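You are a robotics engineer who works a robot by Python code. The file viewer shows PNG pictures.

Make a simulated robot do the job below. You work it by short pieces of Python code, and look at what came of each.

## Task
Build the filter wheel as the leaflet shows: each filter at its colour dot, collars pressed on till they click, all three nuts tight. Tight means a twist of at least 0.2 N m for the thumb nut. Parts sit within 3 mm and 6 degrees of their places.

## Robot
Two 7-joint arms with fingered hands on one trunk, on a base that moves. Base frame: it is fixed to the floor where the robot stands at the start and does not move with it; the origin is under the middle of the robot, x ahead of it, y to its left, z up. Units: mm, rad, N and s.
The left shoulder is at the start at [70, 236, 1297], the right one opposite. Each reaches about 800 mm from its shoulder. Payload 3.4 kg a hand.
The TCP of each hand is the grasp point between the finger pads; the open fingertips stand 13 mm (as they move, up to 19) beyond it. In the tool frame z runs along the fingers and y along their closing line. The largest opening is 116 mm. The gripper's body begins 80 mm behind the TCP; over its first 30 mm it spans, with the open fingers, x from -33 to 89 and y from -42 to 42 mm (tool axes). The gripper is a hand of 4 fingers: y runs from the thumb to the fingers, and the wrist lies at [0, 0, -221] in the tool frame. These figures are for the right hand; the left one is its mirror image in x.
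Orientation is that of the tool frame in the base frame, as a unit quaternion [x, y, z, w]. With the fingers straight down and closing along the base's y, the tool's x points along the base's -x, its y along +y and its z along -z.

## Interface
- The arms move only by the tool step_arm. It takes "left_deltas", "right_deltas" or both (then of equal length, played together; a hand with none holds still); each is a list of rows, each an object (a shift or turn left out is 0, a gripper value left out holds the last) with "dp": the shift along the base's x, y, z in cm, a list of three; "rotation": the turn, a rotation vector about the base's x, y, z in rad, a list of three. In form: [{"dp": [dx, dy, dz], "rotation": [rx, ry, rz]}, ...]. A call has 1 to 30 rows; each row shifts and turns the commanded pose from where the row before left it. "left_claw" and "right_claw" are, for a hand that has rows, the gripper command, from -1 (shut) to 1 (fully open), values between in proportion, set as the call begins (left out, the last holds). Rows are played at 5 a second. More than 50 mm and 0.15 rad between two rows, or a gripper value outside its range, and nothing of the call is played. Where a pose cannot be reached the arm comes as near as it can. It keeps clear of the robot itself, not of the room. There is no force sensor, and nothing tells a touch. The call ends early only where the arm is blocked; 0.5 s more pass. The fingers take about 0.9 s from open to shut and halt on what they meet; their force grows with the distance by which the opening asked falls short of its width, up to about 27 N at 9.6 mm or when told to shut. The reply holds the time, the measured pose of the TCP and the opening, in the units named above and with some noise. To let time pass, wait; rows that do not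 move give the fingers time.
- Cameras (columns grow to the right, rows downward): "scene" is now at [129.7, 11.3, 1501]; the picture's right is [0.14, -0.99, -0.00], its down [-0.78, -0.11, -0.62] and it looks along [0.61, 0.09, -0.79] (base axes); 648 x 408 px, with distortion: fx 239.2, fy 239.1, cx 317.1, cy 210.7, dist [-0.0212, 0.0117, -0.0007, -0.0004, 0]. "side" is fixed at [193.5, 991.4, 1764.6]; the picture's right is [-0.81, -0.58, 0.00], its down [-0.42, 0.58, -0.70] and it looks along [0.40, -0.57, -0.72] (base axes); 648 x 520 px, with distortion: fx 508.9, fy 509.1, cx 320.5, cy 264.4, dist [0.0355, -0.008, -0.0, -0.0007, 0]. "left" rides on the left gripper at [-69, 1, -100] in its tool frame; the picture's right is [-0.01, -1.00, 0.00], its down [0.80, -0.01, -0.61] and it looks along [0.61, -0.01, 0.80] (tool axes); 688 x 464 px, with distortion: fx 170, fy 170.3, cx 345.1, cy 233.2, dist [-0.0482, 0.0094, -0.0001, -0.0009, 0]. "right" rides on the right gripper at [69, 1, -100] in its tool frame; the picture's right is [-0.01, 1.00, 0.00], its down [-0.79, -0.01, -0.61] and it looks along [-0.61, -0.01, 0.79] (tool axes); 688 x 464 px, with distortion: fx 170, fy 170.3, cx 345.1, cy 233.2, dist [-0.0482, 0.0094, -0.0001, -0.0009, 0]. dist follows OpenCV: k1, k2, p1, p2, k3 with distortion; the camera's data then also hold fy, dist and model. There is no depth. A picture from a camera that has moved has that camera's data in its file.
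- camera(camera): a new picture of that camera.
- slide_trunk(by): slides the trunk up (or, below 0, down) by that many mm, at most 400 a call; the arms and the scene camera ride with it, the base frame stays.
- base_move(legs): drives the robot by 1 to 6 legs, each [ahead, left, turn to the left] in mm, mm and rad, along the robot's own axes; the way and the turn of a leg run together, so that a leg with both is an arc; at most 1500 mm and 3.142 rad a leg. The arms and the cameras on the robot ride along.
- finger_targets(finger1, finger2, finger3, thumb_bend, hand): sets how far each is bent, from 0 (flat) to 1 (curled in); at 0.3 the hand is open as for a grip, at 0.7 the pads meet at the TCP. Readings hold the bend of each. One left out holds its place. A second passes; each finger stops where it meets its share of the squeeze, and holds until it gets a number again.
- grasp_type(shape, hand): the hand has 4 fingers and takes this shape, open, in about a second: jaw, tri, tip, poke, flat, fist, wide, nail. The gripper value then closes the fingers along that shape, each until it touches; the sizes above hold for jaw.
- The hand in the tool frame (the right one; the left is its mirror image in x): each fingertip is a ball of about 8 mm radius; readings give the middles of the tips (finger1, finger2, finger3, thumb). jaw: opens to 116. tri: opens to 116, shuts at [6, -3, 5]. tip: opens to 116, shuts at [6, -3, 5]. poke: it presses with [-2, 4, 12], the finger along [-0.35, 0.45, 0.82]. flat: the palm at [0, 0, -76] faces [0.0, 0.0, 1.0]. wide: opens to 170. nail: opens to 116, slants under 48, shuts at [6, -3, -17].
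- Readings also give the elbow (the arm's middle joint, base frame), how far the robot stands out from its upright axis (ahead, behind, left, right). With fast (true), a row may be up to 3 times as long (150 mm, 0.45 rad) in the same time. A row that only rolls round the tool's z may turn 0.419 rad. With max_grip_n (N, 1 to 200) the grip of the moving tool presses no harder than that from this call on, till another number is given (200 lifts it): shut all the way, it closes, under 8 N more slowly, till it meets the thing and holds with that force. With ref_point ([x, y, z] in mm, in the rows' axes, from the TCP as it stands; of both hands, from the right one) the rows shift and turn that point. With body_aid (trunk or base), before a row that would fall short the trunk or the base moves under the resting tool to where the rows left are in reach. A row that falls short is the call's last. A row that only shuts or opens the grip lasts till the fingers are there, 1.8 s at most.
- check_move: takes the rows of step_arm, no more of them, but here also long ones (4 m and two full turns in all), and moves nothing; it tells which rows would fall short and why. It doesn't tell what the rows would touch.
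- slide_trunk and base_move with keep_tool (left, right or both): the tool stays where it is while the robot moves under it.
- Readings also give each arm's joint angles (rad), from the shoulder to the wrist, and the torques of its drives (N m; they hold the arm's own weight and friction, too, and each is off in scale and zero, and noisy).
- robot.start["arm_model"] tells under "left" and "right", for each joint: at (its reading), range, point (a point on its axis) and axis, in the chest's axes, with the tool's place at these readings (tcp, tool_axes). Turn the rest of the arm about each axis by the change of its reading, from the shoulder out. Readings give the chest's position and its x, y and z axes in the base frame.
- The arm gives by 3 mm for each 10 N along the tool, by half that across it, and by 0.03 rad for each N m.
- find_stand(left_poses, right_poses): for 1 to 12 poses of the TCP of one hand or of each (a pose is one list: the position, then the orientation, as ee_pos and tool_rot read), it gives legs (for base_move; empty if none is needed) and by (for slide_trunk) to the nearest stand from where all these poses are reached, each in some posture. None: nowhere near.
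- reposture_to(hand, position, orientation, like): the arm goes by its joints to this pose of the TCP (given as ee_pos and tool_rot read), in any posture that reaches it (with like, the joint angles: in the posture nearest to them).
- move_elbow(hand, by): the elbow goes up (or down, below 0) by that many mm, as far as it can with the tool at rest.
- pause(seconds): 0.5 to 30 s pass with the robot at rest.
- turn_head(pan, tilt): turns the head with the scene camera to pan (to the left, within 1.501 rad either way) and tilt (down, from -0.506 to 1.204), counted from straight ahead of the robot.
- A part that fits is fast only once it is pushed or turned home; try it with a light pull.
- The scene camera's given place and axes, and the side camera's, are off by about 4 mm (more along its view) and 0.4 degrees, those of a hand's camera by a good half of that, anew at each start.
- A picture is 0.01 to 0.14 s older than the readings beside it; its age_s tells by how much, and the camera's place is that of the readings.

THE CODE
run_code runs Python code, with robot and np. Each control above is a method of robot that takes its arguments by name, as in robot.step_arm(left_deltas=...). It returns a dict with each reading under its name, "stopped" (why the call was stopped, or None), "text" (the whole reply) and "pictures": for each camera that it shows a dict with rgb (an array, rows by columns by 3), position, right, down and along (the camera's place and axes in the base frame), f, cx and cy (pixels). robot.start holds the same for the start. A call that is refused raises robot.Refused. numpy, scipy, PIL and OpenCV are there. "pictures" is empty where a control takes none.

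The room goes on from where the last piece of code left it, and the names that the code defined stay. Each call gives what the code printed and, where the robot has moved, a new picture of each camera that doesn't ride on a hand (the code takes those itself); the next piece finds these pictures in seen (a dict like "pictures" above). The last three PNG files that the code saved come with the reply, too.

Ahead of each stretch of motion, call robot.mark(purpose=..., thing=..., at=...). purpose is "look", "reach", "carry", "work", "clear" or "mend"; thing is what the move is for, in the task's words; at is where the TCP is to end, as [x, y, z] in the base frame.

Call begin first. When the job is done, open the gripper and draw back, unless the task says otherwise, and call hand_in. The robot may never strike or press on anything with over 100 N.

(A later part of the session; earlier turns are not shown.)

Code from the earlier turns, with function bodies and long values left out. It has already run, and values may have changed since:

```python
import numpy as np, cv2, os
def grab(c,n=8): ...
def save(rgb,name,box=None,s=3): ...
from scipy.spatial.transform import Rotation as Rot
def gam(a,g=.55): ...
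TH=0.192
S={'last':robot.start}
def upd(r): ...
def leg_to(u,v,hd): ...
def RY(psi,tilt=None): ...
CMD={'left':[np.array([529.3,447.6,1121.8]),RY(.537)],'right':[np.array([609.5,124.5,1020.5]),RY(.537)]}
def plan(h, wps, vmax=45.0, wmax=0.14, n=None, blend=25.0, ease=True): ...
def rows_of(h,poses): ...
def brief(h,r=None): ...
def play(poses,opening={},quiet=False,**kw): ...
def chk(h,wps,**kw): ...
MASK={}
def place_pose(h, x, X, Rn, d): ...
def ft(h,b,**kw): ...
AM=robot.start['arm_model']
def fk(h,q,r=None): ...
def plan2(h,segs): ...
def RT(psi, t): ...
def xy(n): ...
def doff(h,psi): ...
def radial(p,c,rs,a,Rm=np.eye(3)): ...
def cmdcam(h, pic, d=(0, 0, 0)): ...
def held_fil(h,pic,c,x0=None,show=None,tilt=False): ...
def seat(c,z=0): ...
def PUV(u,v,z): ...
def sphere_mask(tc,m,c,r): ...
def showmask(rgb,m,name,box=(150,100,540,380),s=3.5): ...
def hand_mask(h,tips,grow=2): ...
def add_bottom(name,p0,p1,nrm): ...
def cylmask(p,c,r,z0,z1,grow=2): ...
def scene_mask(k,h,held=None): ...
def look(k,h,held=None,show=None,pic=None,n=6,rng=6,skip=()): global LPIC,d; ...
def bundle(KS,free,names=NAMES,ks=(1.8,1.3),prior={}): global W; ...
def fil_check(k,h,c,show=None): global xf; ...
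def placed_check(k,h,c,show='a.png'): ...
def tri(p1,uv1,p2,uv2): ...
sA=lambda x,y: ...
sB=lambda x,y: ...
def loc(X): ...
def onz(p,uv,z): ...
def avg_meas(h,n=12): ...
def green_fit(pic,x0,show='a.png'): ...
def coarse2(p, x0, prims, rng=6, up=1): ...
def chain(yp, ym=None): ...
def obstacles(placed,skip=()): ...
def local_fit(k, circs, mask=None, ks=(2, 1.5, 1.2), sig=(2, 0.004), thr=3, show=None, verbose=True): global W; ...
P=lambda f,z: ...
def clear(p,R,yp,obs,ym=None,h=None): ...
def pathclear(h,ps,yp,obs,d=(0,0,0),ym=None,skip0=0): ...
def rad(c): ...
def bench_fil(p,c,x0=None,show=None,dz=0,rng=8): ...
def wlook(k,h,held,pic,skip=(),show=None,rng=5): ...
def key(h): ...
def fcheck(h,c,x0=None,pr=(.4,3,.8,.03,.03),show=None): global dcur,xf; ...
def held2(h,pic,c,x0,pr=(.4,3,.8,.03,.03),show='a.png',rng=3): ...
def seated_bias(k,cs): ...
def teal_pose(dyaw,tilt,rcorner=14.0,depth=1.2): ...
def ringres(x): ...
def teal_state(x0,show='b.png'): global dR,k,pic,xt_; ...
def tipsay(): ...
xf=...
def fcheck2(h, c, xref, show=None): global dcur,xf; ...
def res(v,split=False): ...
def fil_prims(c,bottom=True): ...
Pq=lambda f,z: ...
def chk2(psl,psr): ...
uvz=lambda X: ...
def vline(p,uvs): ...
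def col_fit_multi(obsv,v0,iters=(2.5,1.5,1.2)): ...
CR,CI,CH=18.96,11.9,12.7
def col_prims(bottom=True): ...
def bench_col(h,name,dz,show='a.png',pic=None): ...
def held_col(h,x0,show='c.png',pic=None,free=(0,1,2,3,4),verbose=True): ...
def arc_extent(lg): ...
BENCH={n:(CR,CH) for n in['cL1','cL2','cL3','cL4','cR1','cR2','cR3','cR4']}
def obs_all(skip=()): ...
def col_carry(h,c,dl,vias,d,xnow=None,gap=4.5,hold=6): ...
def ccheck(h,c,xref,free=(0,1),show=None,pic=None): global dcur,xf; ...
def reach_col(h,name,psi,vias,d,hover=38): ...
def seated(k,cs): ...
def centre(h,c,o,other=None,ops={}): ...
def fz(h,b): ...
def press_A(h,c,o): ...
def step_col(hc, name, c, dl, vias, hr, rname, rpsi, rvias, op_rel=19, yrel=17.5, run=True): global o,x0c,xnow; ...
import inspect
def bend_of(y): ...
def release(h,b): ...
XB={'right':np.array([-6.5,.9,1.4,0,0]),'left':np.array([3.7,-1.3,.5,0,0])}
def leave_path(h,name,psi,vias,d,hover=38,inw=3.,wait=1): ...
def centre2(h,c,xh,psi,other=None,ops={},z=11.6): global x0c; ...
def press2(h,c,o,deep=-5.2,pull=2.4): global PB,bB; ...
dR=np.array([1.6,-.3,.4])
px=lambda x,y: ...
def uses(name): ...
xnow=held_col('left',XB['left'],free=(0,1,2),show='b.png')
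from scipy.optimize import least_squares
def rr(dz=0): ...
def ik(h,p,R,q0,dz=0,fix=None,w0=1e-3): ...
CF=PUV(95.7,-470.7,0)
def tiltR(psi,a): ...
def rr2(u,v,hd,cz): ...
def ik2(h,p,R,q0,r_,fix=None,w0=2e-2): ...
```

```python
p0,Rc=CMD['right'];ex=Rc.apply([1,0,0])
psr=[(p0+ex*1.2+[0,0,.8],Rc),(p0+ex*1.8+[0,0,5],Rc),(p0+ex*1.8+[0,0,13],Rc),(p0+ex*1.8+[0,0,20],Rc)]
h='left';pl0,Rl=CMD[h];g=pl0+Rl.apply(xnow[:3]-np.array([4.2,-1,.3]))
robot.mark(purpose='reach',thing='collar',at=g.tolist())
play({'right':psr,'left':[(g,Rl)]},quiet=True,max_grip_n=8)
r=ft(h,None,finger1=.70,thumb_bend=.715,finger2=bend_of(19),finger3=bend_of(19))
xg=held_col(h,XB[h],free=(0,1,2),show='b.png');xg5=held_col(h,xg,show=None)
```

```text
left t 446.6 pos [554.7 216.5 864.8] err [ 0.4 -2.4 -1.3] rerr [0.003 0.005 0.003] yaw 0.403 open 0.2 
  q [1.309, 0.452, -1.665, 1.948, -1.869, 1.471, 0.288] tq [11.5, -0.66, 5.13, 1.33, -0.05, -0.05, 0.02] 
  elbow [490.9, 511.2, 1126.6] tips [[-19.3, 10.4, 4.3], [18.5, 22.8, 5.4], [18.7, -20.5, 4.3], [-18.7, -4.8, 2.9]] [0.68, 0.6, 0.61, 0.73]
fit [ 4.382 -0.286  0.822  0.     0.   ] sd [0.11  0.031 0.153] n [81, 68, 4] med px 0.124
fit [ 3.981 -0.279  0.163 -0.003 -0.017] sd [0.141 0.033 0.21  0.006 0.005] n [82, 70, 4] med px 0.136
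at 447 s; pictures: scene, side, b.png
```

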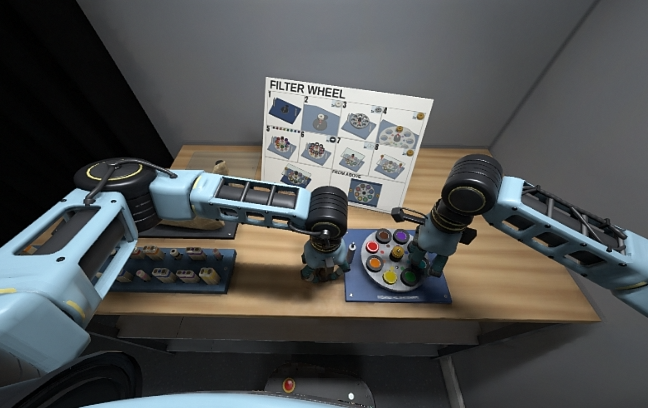

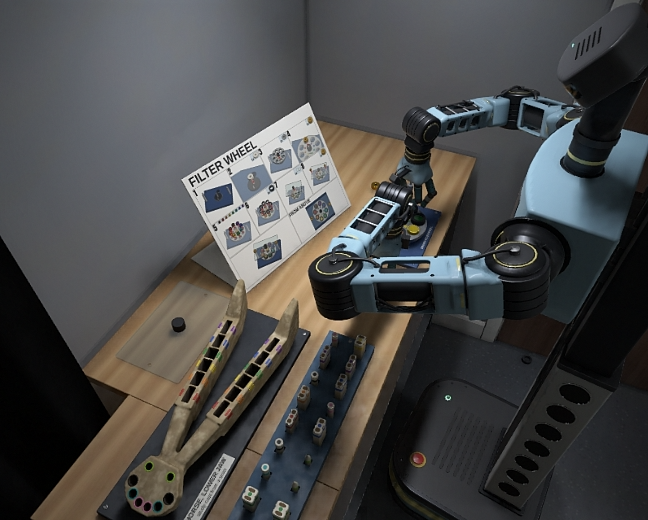

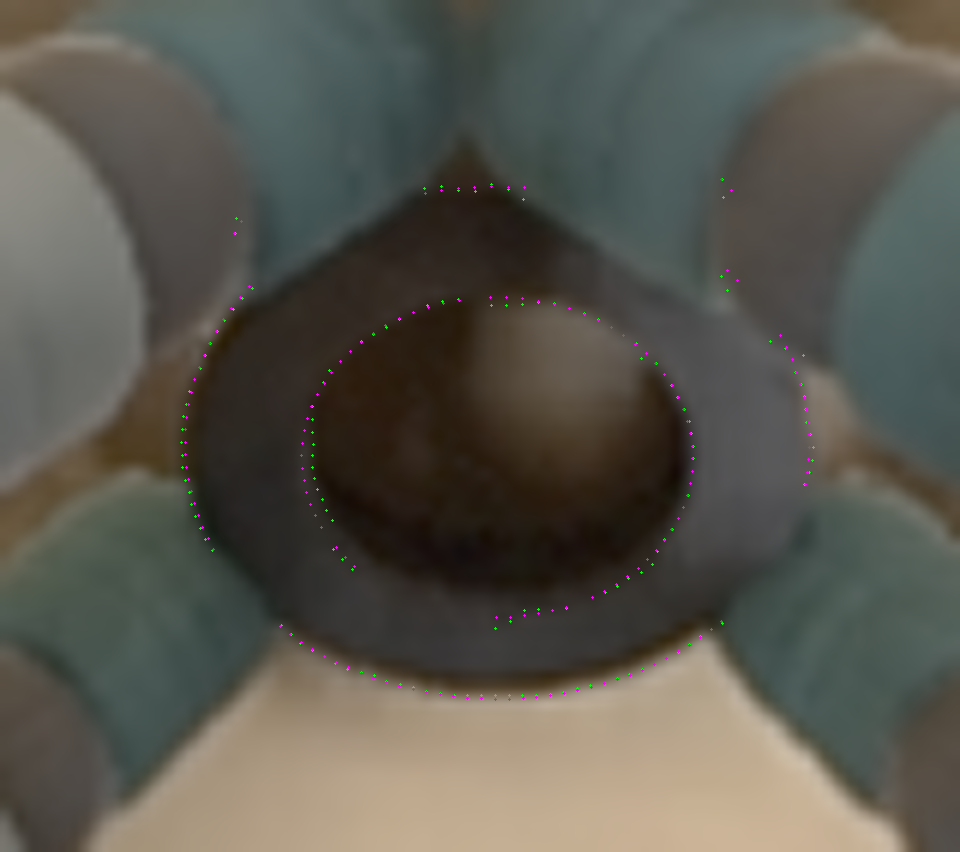

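```python
p0,Rc=CMD[h];xh=np.array([4.2,-.28,.5,0,0.0]);psi=rad('yellow')-np.pi-.05
dL=np.array([1.2,-2.6,-1.0])
tg,Rt=place_pose(h,xh,seat('yellow',10+4.5+CH),RY(psi),dL)
psl=plan2(h,[([(p0+[0,0,7],Rc)],dict(vmax=8,ease=False)),([(p0+[-2,2,36],Rc),(np.array([515,195,940.]),RY(.25)),(np.array([515,110,945.]),RY(-.15)),(tg+[-3,1,18],Rt),(tg,Rt)],dict(vmax=30,blend=10))])
pc=pathclear(h,psl,23,obs_all(('cL4',)),dL,ym=9);print(len(psl),pc)
pr0,Rr=CMD['right'];WAIT=PUV(490,-330,965)
psr=plan('right',[(pr0+[-3,0,30],Rr),(np.array([560,-60,975.]),RY(-1.6)),(WAIT,RY(-1.155))],vmax=42,blend=15)
print(len(psr),pathclear('right',psr,9,obs_all(),dR,ym=30))
q_=np.array(S['last']['right_joint angles'])
for p_,R_ in psr[::2]+[psr[-1]]:
    q_,e,pts=ik2('right',p_,R_,q_,S['last']);print(q_.round(2),round(e,3),uvz(pts[3]))
print([round(float(np.linalg.norm((a[0]-b[0])[:2]))) for a,b in zip(psl,psr+[psr[-1]]*10)]);print(chk2(psl,psr))
```

```text
11 [(5.0, 'nutA'), (6.3, 'nutA'), (8.4, 'postL'), (14.7, 'studL'), (29.4, 'studL'), (40.0, 'postL'), (38.5, 'orange'), (29.0, 'orange'), (23.2, 'orange'), (12.2, 'nut'), (7.1, 'green')]
9 [(10.4, 'nut'), (9.1, 'studR'), (12.2, 'studR'), (38.2, 'studR'), (54.4, 'studR'), (75.3, 'studR'), (102.6, 'studR'), (130.3, 'studR'), (148.8, 'studR')]
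[ 1.09  0.88 -1.15  2.11  1.32 -1.78  1.36] 0.0 [ 410.4 -337.7 1116. ]
[ 1.08  1.16 -1.06  2.29  1.46 -1.74  1.2 ] 0.0 [ 351.7 -376.1 1145.2]
[ 1.05  1.49 -1.05  2.34  1.54 -1.6   0.78] 0.0 [ 273.4 -396.4 1184.6]
[ 1.05  1.74 -1.11  2.27  1.6  -1.47  0.3 ] 0.0 [ 213.7 -392.3 1217. ]
[ 1.05  1.83 -1.15  2.21  1.62 -1.43  0.06] 0.0 [ 193.4 -387.  1227.9]
[ 1.05  1.83 -1.15  2.21  1.62 -1.43  0.06] 0.0 [ 193.4 -387.  1227.9]
[214, 234, 260, 283, 300, 308, 316, 318, 309, 301, 301]
every row is in reach
left fingertips at the last pose, as now bent (base frame): [[582.0, 72.0, 913.0], [549.0, 94.0, 913.0], [537.0, 52.0, 913.0], [578.0, 57.0, 915.0]]
right fingertips at the last pose, as now bent (base frame): [[545.0, -208.0, 961.0], [575.0, -237.0, 962.0], [523.0, -260.0, 961.0], [530.0, -215.0, 962.0]]
True
at 447 s; pictures: scene, side
```

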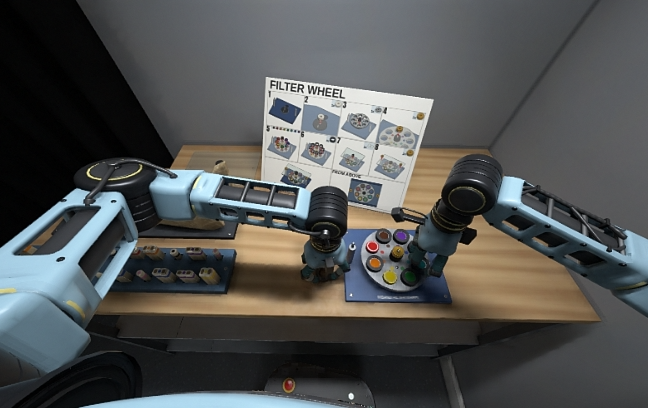

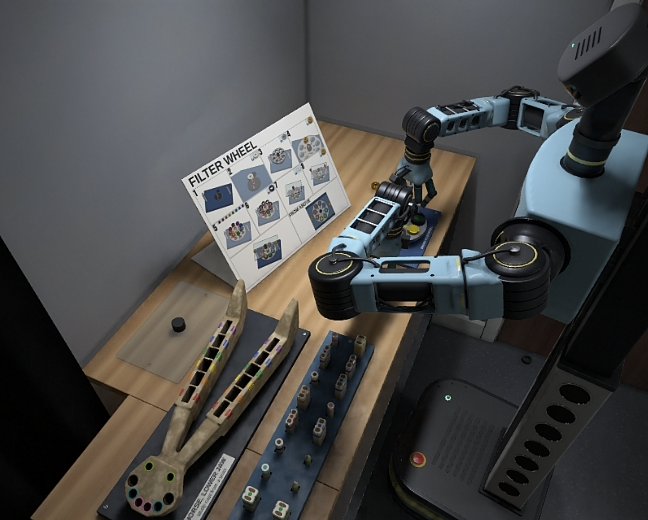

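```python
robot.mark(purpose='carry',thing='collar',at=tg.tolist())
r=play({'right':psr,'left':psl});del BENCH['cL4']
pic=grab(h,10);xc_=held_col(h,xh,pic=pic);save(gam(pic['rgb'],.6),'b.png',s=2)
x0c=xh.copy();o=ccheck(h,'yellow',x0c,pic=pic);seated([k for k in MASK if k.startswith('l')][-1],['red','teal','blue','brown','purple'])
```

```text
right t 449.5 pos [ 542.4 -231.3  966.2] err [-1.6 -0.9  1.2] rerr [0.    0.    0.003] yaw -1.152 open 0.9 
  q [0.951, 1.866, -1.059, 2.236, 1.649, -1.395, 0.056] tq [3.09, 4.96, 5.66, -0.77, 0.07, 0.05, -0.1] 
  elbow [261.0, -340.8, 1238.8] tips [[19.6, 10.3, 4.7], [-19.1, 26.6, 4.0], [-18.7, -30.2, 4.3], [19.4, -5.1, 4.7]] [0.68, 0.57, 0.55, 0.72]
left t 449.5 pos [561.4  66.4 917.5] err [-0.2 -3.4 -1.6] rerr [0.008 0.001 0.001] yaw -0.265 open 0.6 
  q [1.419, -0.08, -1.602, 1.508, -1.721, 1.548, -0.305] tq [11.7, -0.78, 5.32, 0.94, -0.09, -0.14, 0.04] 
  elbow [518.1, 368.4, 1149.8] tips [[-19.0, 6.5, 3.8], [18.7, 21.2, 4.9], [18.7, -22.0, 4.8], [-19.2, -7.7, 5.6]] [0.7, 0.61, 0.6, 0.7]
fit [ 3.399 -1.394  0.438 -0.004  0.018] sd [0.159 0.037 0.245 0.007 0.006] n [58, 71, 5] med px 0.133
shift in grip [-0.64 -1.07  0.  ] free fit [ 3.437 -1.405  0.505 -0.003  0.02 ]
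==> l65 yellow collar bottom [ 0.01 -0.64 14.82] top [ 0.02 -0.75 27.52] d [ 0.88 -2.18 -0.69]
   red filter [ 0.2  -0.35 10.77] [ 0.002 -0.015] 148
   teal collar [-0.02 -0.16 12.66] [-0.012  0.   ] 160
   blue collar [ 0.01 -0.1  12.61] [-0.023 -0.017] 160
   brown collar [-0.08 -0.07 13.1 ] [-0.001 -0.001] 180
   purple collar [-0.22  0.04 11.14] [0.037 0.114] 91
at 449 s; pictures: scene, side, c.png, b.png
```

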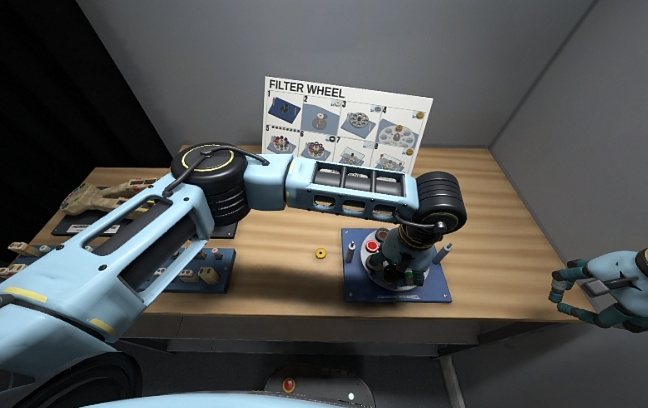

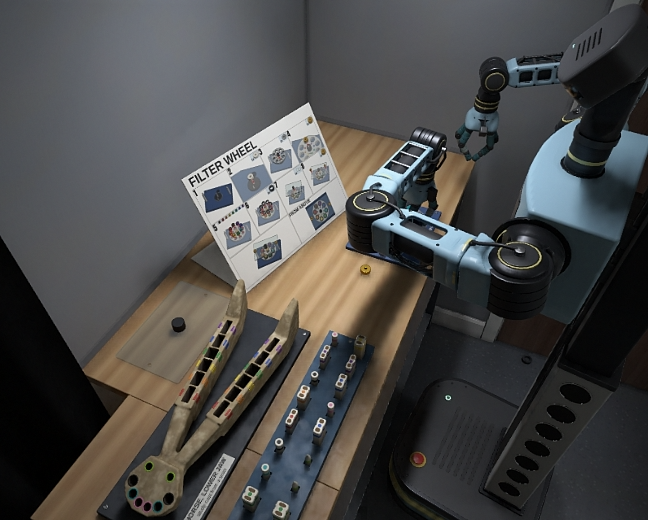

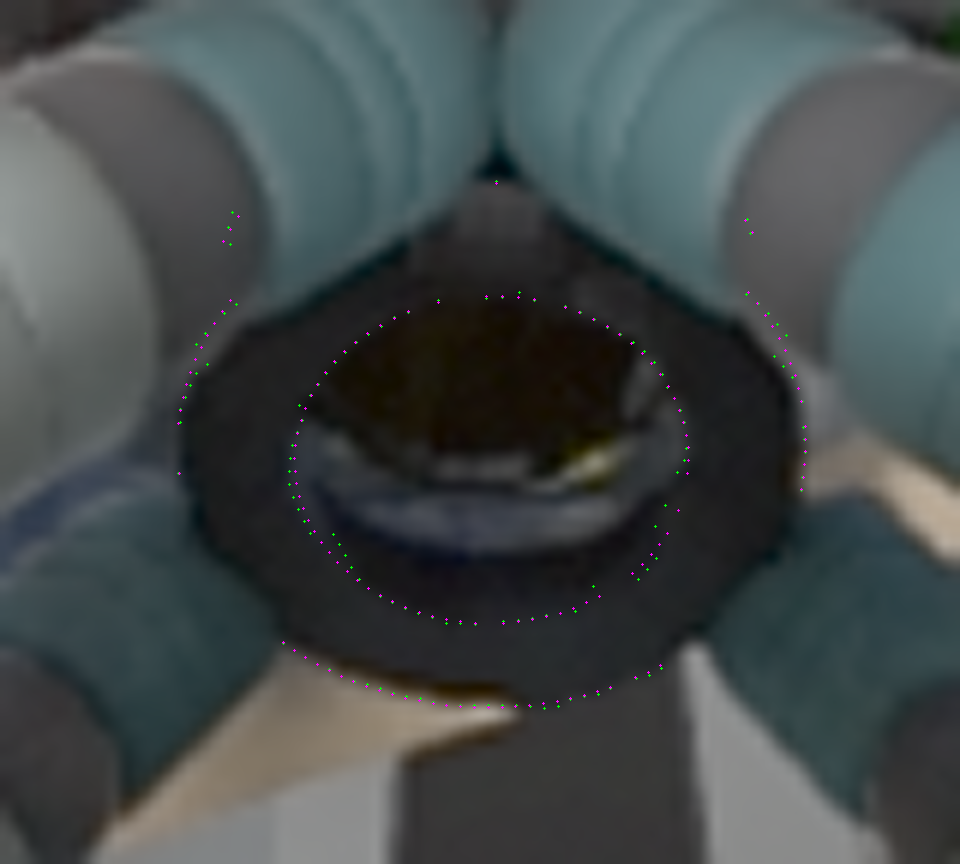

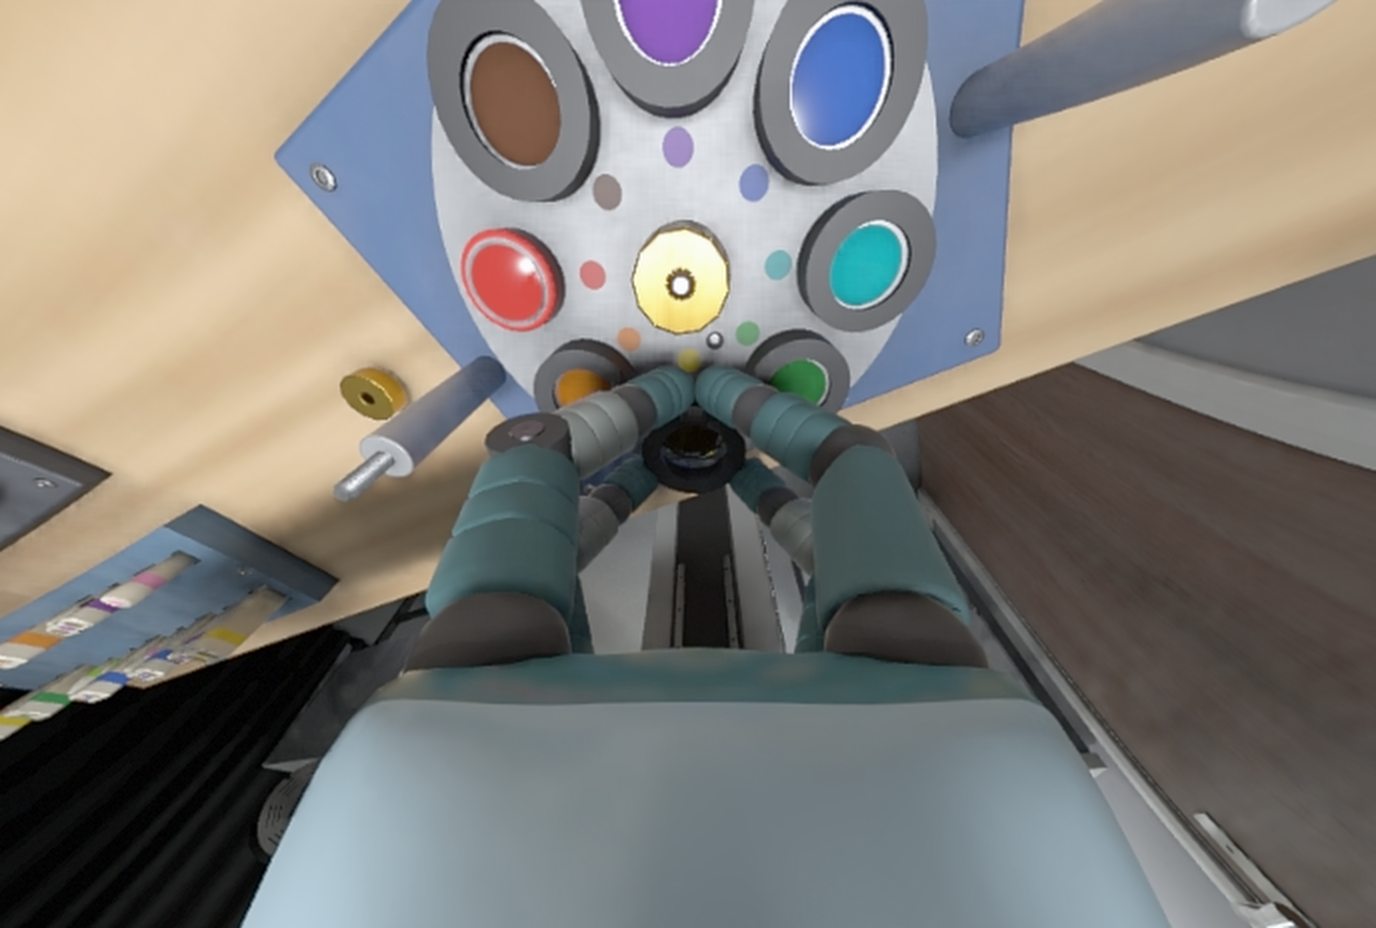

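```python
psi=rad('yellow')-np.pi
o=centre2('left','yellow',np.array([3.42,-1.4,.47,0,.012]),psi)
```

```text
shift in grip [0.03 0.03 0.  ] free fit [ 3.412 -1.391  0.447 -0.006  0.015]
==> l66 yellow collar bottom [-0.03 -0.64 14.87] top [ 0.13 -0.79 27.56] d [ 0.89 -2.17 -0.68]
shift in grip [-0.01 -0.    0.  ] free fit [ 3.679 -1.383  0.831  0.001  0.017]
==> l67 yellow collar bottom [ 0.04 -0.05 11.38] top [ 0.06 -0.1  24.08] d [ 0.93 -2.11 -0.89]
at 450 s; pictures: scene, side, a.png
```

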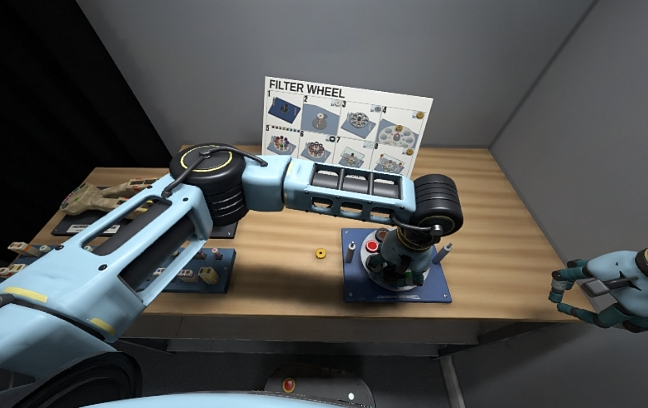

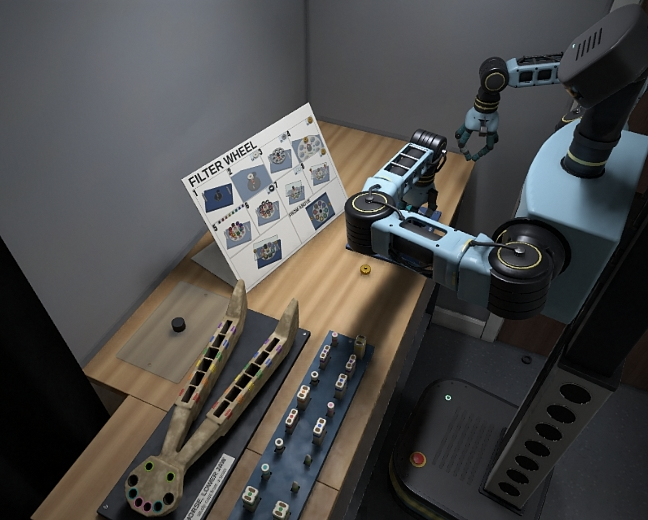

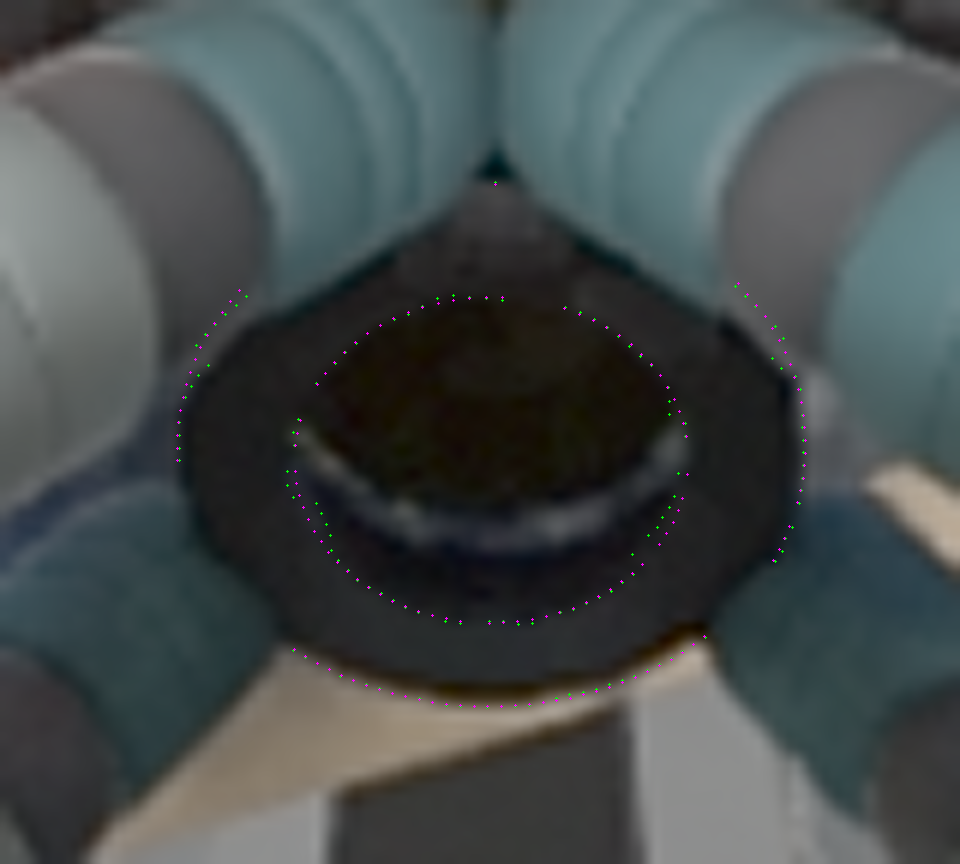

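```python
x0c=xf.copy();ok=press2('left','yellow',o,deep=-6.5,pull=2.4);brief('left')
```

```text
half on: force [-0.2  0.1  0.4]
shift in grip [ 0.    0.   -0.05] free fit [ 3.484 -1.383  0.48  -0.002  0.013]
==> l68 yellow collar bottom [ 0.87 -0.06  5.09] top [ 0.89 -0.1  17.79] d [ 1.79 -2.14 -1.35]
pressed: force [ -0.    0.9 -10.2] [[-19.1, 7.7, 4.9], [18.7, 21.2, 4.9], [19.0, -21.6, 4.7], [-18.7, -7.1, 2.8]]
shift in grip [ 0.    0.62 -1.84] free fit [ 4.129 -0.763 -0.714 -0.007 -0.001]
==> l69 yellow collar bottom [0.47 0.   0.65] top [ 0.53 -0.05 13.35] d [ 1.3 -2.7  4.4]
pull: force [-1.4 -1.4  4.5] [[-19.0, 9.4, 4.9], [19.0, 22.1, 5.1], [18.9, -21.9, 5.2], [-18.9, -7.5, 4.9]]
shift in grip [0.   0.05 1.47] free fit [ 3.606 -1.361  1.984 -0.008 -0.005]
==> l70 yellow collar bottom [0.12 0.07 0.33] top [ 0.15  0.03 13.03] d [ 1.02 -2.06 -1.49]
LATCHED
left t 454.9 pos [560.1  67.6 904.3] err [-1.4 -3.  -2.6] rerr [ 0.004  0.004 -0.   ] yaw -0.216 open 0.9 
  q [1.4, -0.072, -1.625, 1.52, -1.751, 1.518, -0.251] tq [12.83, -0.96, 6.05, 1.24, 0.12, 0.24, 0.05] 
  elbow [517.5, 370.5, 1146.7] tips [[-19.0, 9.4, 4.9], [19.0, 22.1, 5.1], [18.9, -21.9, 5.2], [-18.9, -7.5, 4.9]] [0.69, 0.6, 0.6, 0.7]
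at 455 s; pictures: scene, side, b.png, a.png
```

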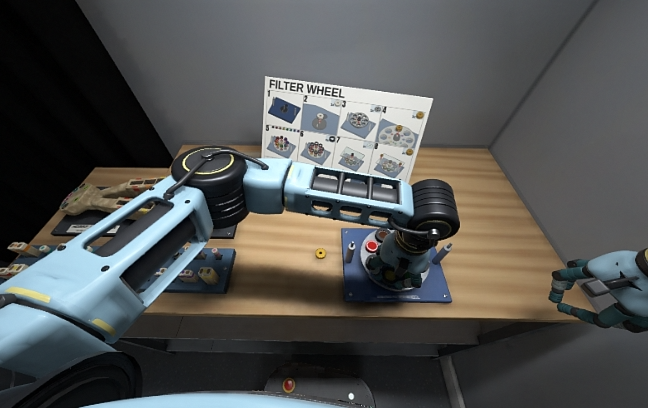

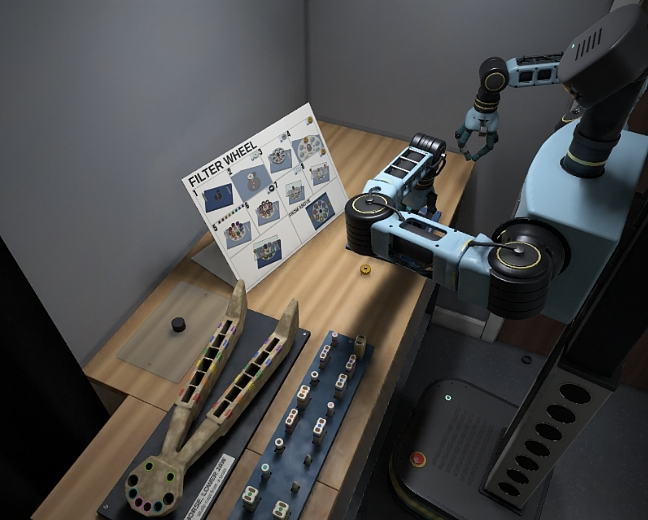

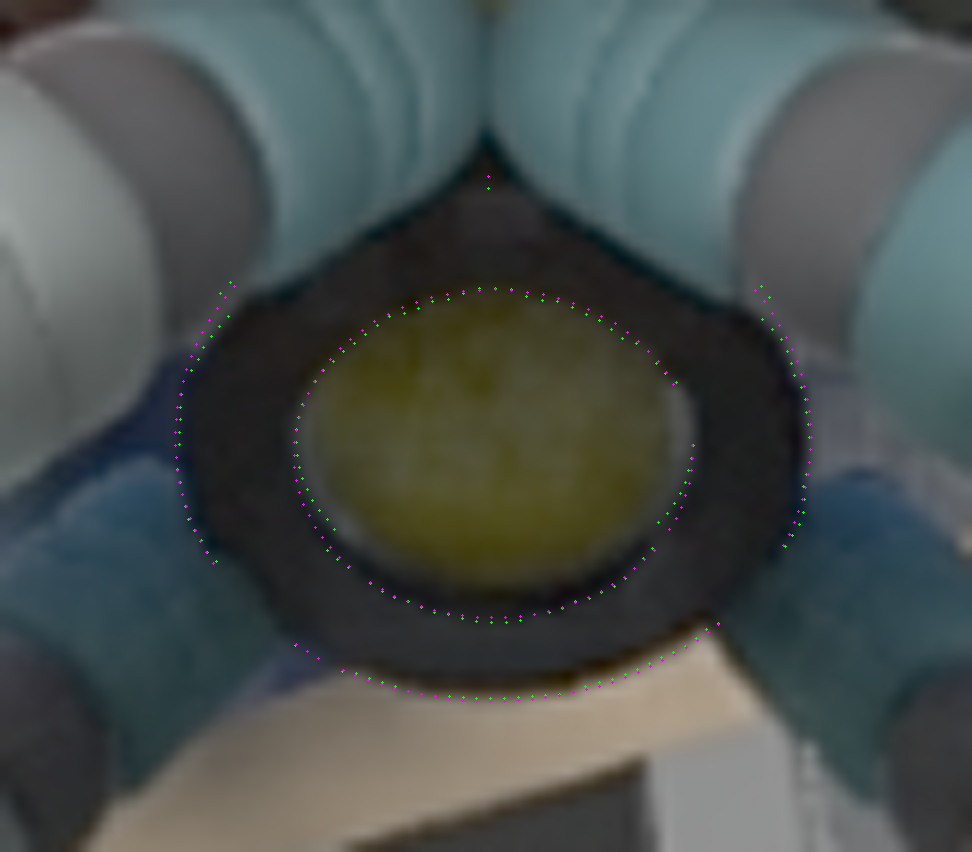

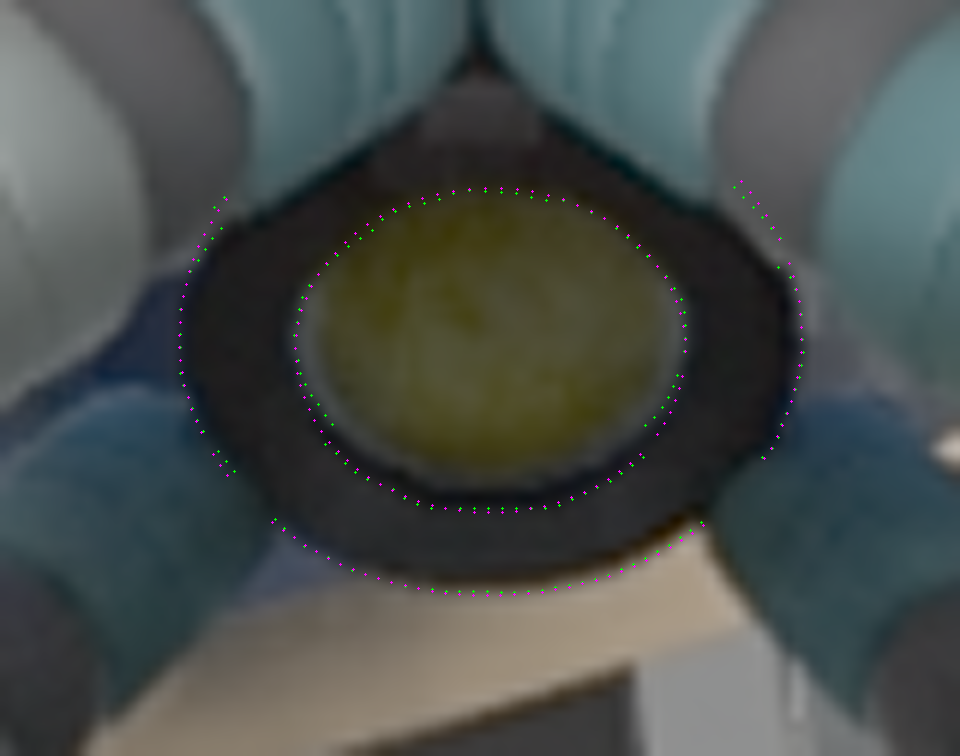

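```python
robot.mark(purpose='clear',thing='collar',at=CMD['left'][0].tolist())
r=ft('left',None,finger2=bend_of(28),finger3=bend_of(28));print(fz('left',bB).round(1))
o=ccheck('left','yellow',xf+[0,0,.5,0,0],free=(0,1,2))
```

```text
left t 456.3 pos [561.6  67.8 906. ] err [ 0.1 -2.8 -0.9] rerr [ 0.004  0.004 -0.   ] yaw -0.216 open 0.4 
  q [1.401, -0.073, -1.625, 1.518, -1.751, 1.52, -0.251] tq [11.63, -1.16, 5.23, 0.83, 0.17, 0.1, 0.03] 
  elbow [515.6, 371.1, 1145.2] tips [[-19.0, 9.4, 4.9], [18.7, 28.4, 5.0], [18.5, -29.2, 5.3], [-19.4, -6.7, 4.4]] [0.69, 0.56, 0.55, 0.7]
[-1.4 -0.7  1. ]
shift in grip [0.38 0.19 0.5 ] free fit [ 3.614 -1.179  2.603 -0.007  0.002]
==> l71 yellow collar bottom [-0.17  0.11  0.02] top [-0.14  0.06 12.72] d [ 1.05 -2.3  -0.8 ]
at 456 s; pictures: scene, side
```

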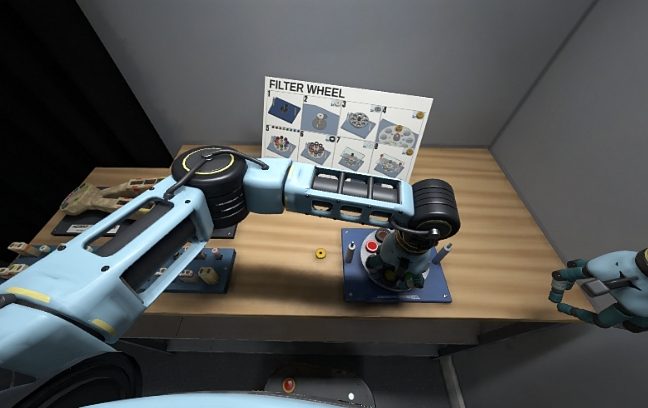

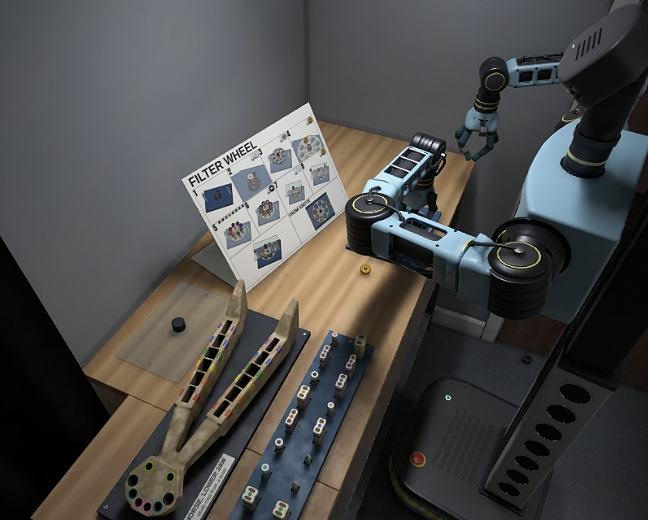

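```python
h='left';p0,Rc=CMD[h];ex=Rc.apply([-1,0,0])
pre=[(p0+ex*1.4+[0,0,.8],Rc),(p0+ex*2+[0,0,5],Rc),(p0+ex*2+[0,0,13],Rc)]
keep=CMD[h];CMD[h]=list(pre[-1]);ps=plan(h,[(p0+[0,0,45],Rc),(np.array([535,150,1000.]),Rc)],vmax=38,blend=15);CMD[h]=keep
psl=pre+ps;print(pathclear(h,psl,29,obs_all(),dL,ym=9))
robot.mark(purpose='clear',thing='collar',at=psl[-1][0].tolist())
r=play({h:psl})
lg=leg_to(-70,122,-.35);print(lg,arc_extent(lg),r['stands out'])
pic=grab('left',10);save(gam(pic['rgb'],.6),'a.png',s=2)
```

```text
[(-1.0, 'yellow'), (0.2, 'yellow'), (2.6, 'yellow'), (10.1, 'nut'), (20.7, 'nut'), (39.2, 'studL'), (38.8, 'studL'), (41.4, 'studL')]
left t 458.4 pos [535.3 147.6 999. ] err [ 0.3 -2.4 -1. ] rerr [-0.001 -0.002 -0.   ] yaw -0.216 open 0.8 
  q [1.529, 0.22, -1.456, 1.915, -1.587, 1.681, -0.161] tq [12.2, -0.02, 5.57, -0.12, 0.01, 0.01, -0.02] 
  elbow [519.4, 449.7, 1185.4] tips [[-19.0, 9.4, 4.9], [18.6, 30.6, 4.2], [18.6, -29.6, 5.2], [-18.2, -7.7, 4.0]] [0.69, 0.55, 0.55, 0.71]
[-281.1434211609037, -68.31525554902069, -0.22399999999999998] [461. 434. 407. 380. 353. 326. 299. 271. 244. 217. 189.] [433.0, 263.0, 322.0, 573.0]
at 458 s; pictures: scene, side, a.png
```

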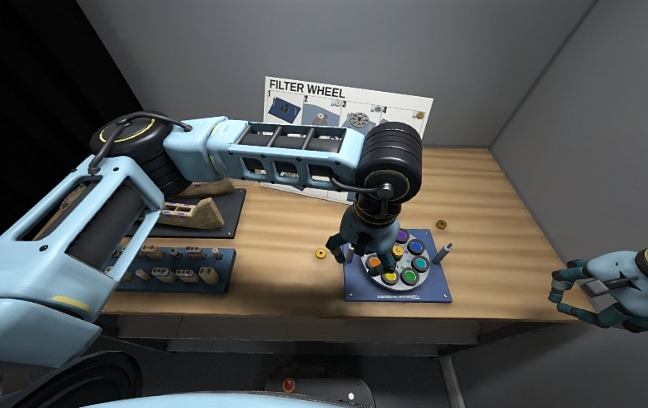

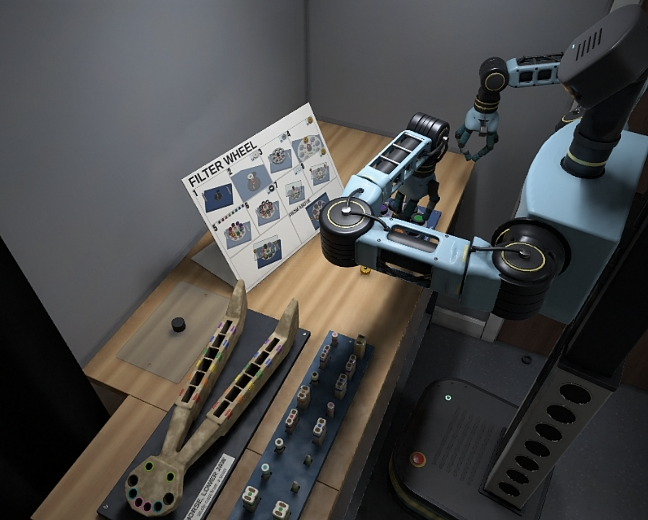

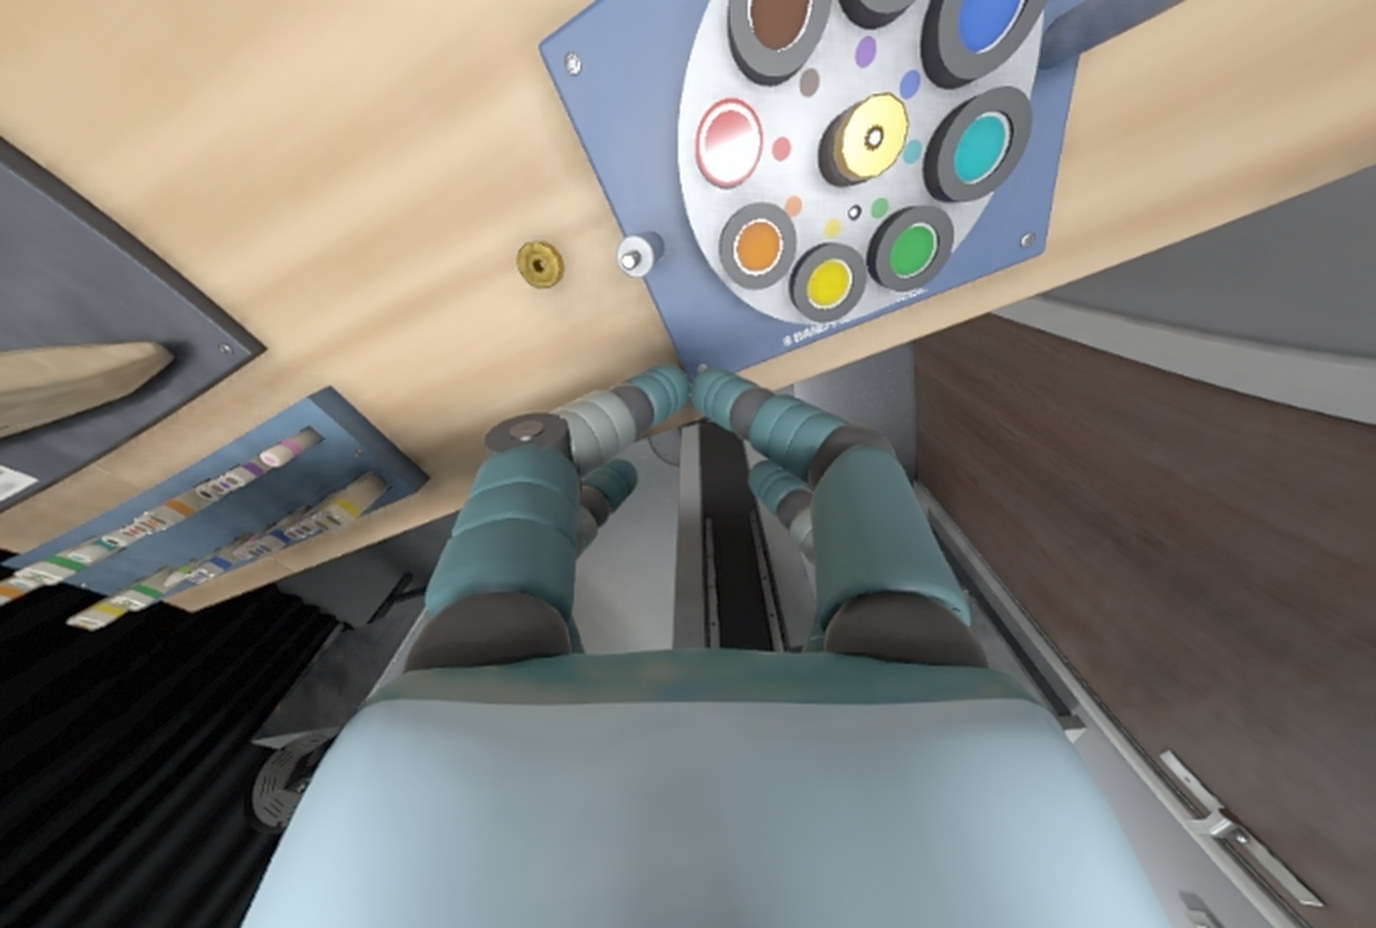

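```python
pc_=cmdcam('left',pic)
for nm,uv,z in(('stool seat',(145,390),500),('stool seat',(145,390),700),('leg',(202,289),30),('leg',(188,310),30),('rear bench leg',(458,242),0)):
    print(nm,uvz(onz(pc_,uv,z)))
```

```text
stool seat [-1580.6  4735.7   500. ]
stool seat [-850.7 3167.6  700. ]
leg [-210.6 2062.8   30. ]
leg [-461.2 2632.5   30. ]
rear bench leg [-601.8 -514.9    0. ]
at 458 s; pictures: none, as the robot has not moved
```

```python
def base(lg):
    r0=S['last'];x0_,y0_,h0=r0['robot x, y, heading']
    r=upd(robot.base_move(legs=[lg]));x1_,y1_,h1=r['robot x, y, heading'];Rz=Rot.from_rotvec([0,0,h1-h0])
    for hh in CMD:
        p_,R_=CMD[hh];CMD[hh]=[Rz.apply(p_-[x0_,y0_,0])+[x1_,y1_,0],Rz*R_]
    print('base',uvz(np.array([x1_,y1_,0])),round(h1-TH,3),r['stands out'])
    for hh in CMD: brief(hh)
    return r
def trunk(by):
    z0_=S['last']['chest position'][2];r=upd(robot.slide_trunk(by=by))
    for hh in CMD: CMD[hh][0]=CMD[hh][0]+[0,0,by]
    print('chest',r['chest position'],'moved',r['chest position'][2]-z0_,r['trunk travel left (down, up)'])
    for hh in CMD: brief(hh)
    return r
robot.mark(purpose='mend',thing='collar on the floor',at=(CF+[0,0,13]).tolist())
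r=base(lg)
for hh in CMD: print(hh,'tcp',uvz(CMD[hh][0]),'elbow',uvz(np.array(r[hh+'_elbow'])))
pic=grab('right',10);save(gam(pic['rgb'],.6),'a.png',s=2)
```

```text
base [-68.5 122.9   0. ] -0.346 [432.0, 263.0, 321.0, 573.0]
left t 460.9 pos [238.4  16.4 997.9] err [-3.7 -4.9 -2.1] rerr [ 0.002 -0.001 -0.003] yaw -0.439 open 0.8 
  q [1.529, 0.22, -1.456, 1.915, -1.585, 1.684, -0.162] tq [11.45, 0.15, 5.36, -0.31, -0.08, -0.11, 0.0] 
  elbow [291.7, 316.9, 1187.4] tips [[-19.0, 9.4, 4.9], [18.6, 30.6, 4.2], [18.6, -29.6, 5.2], [-18.2, -7.7, 4.0]] [0.69, 0.55, 0.55, 0.71]
right t 460.9 pos [ 160.7 -353.8  965.5] err [-7.1 -1.9  0.5] rerr [ 0.    -0.003 -0.003] yaw -1.378 open 0.9 
  q [0.951, 1.868, -1.061, 2.238, 1.649, -1.393, 0.058] tq [2.77, 4.86, 5.92, -1.16, -0.04, 0.01, -0.09] 
  elbow [-139.4, -395.2, 1239.9] tips [[19.6, 10.3, 4.7], [-19.1, 26.6, 4.0], [-18.7, -30.2, 4.3], [19.4, -5.1, 4.7]] [0.68, 0.57, 0.55, 0.72]
left tcp [ 241.7  -25.3 1000. ] elbow [ 346.8  255.4 1187.4]
right tcp [  97.6 -377.5  965. ] elbow [-212.3 -361.3 1239.9]
at 461 s; pictures: scene, side, a.png
```

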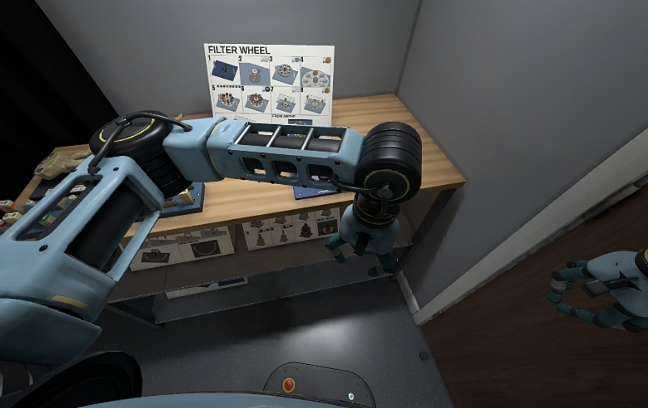

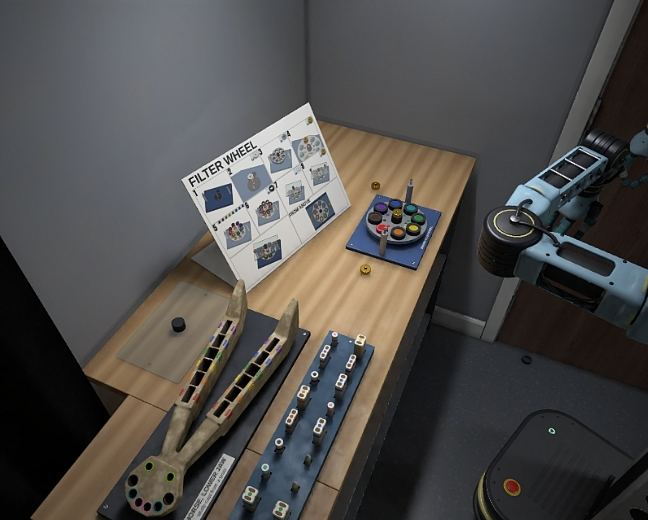

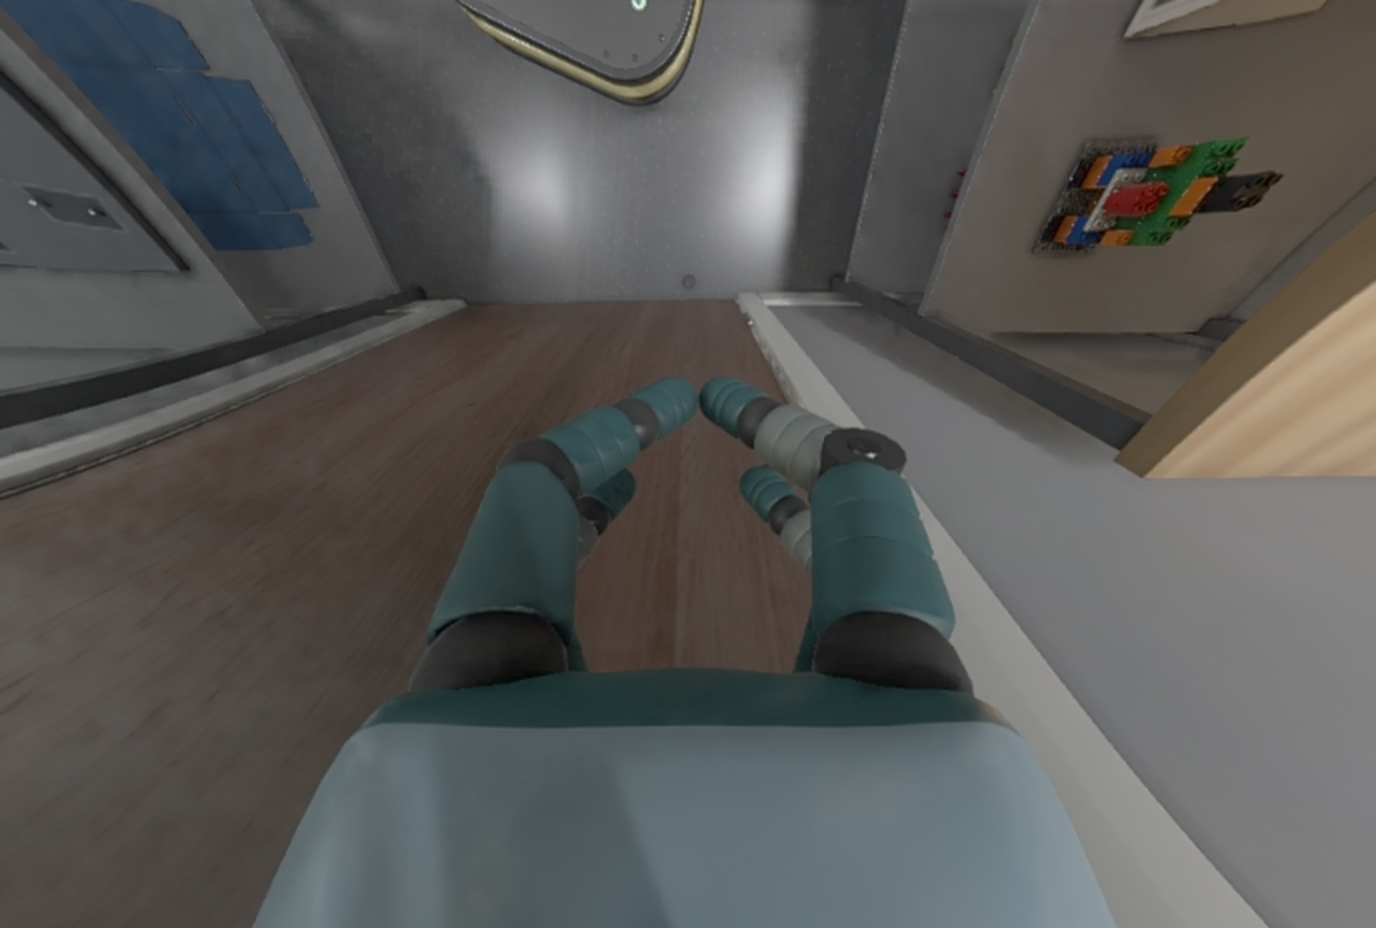

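```python
CMD['right'][0]=CMD['right'][0]+[-5,-2,0];CMD['left'][0]=CMD['left'][0]+[-4,-2,0]
r=trunk(-400);r=trunk(-200)
pic=grab('right',16);save(gam(pic['rgb'],.6),'a.png',s=2)
```

```text
chest [-89.5, 106.3, 796.1] moved -399.4999999999999 [-301.0, 639.0]
left t 466.2 pos [237.9  16.5 599. ] err [-0.2 -2.8 -1. ] rerr [ 0.003  0.001 -0.003] yaw -0.439 open 0.8 
  q [1.531, 0.222, -1.463, 1.915, -1.585, 1.677, -0.162] tq [11.26, 0.19, 5.23, 0.11, -0.1, -0.11, 0.01] 
  elbow [292.1, 315.9, 788.1] tips [[-19.0, 9.4, 4.9], [18.6, 30.6, 4.2], [18.6, -29.6, 5.2], [-18.2, -7.7, 4.0]] [0.69, 0.55, 0.55, 0.71]
right t 466.2 pos [ 162.  -353.5  566.7] err [-0.8  0.4  1.7] rerr [ 0.002 -0.001 -0.003] yaw -1.378 open 0.9 
  q [0.939, 1.866, -1.054, 2.234, 1.649, -1.389, 0.056] tq [2.61, 5.02, 5.46, -1.02, -0.01, 0.16, -0.12] 
  elbow [-137.4, -398.8, 840.4] tips [[19.6, 10.3, 4.7], [-19.1, 26.6, 4.0], [-18.7, -30.2, 4.3], [19.4, -5.1, 4.7]] [0.68, 0.57, 0.55, 0.72]
chest [-90.5, 105.2, 594.5] moved -201.60000000000002 [-101.0, 839.0]
left t 469.2 pos [238.1  17.2 400.7] err [ 0.  -2.1  0.7] rerr [ 0.003  0.001 -0.003] yaw -0.439 open 0.8 
  q [1.531, 0.218, -1.454, 1.911, -1.583, 1.686, -0.164] tq [12.05, -0.7, 5.46, -0.11, -0.08, -0.05, 0.04] 
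  elbow [289.3, 315.2, 587.6] tips [[-19.0, 9.4, 4.9], [18.6, 30.6, 4.2], [18.6, -29.6, 5.2], [-18.2, -7.7, 4.0]] [0.69, 0.55, 0.55, 0.71]
right t 469.2 pos [ 161.3 -352.5  365.8] err [-1.5  1.4  0.8] rerr [ 0.002 -0.001 -0.003] yaw -1.378 open 0.9 
  q [0.948, 1.866, -1.052, 2.236, 1.653, -1.398, 0.058] tq [2.68, 5.7, 5.81, -0.92, 0.12, 0.01, -0.15] 
  elbow [-137.9, -397.0, 635.6] tips [[19.6, 10.3, 4.7], [-19.1, 26.6, 4.0], [-18.7, -30.2, 4.3], [19.4, -5.1, 4.7]] [0.68, 0.57, 0.55, 0.72]
at 469 s; pictures: scene, side, a.png
```

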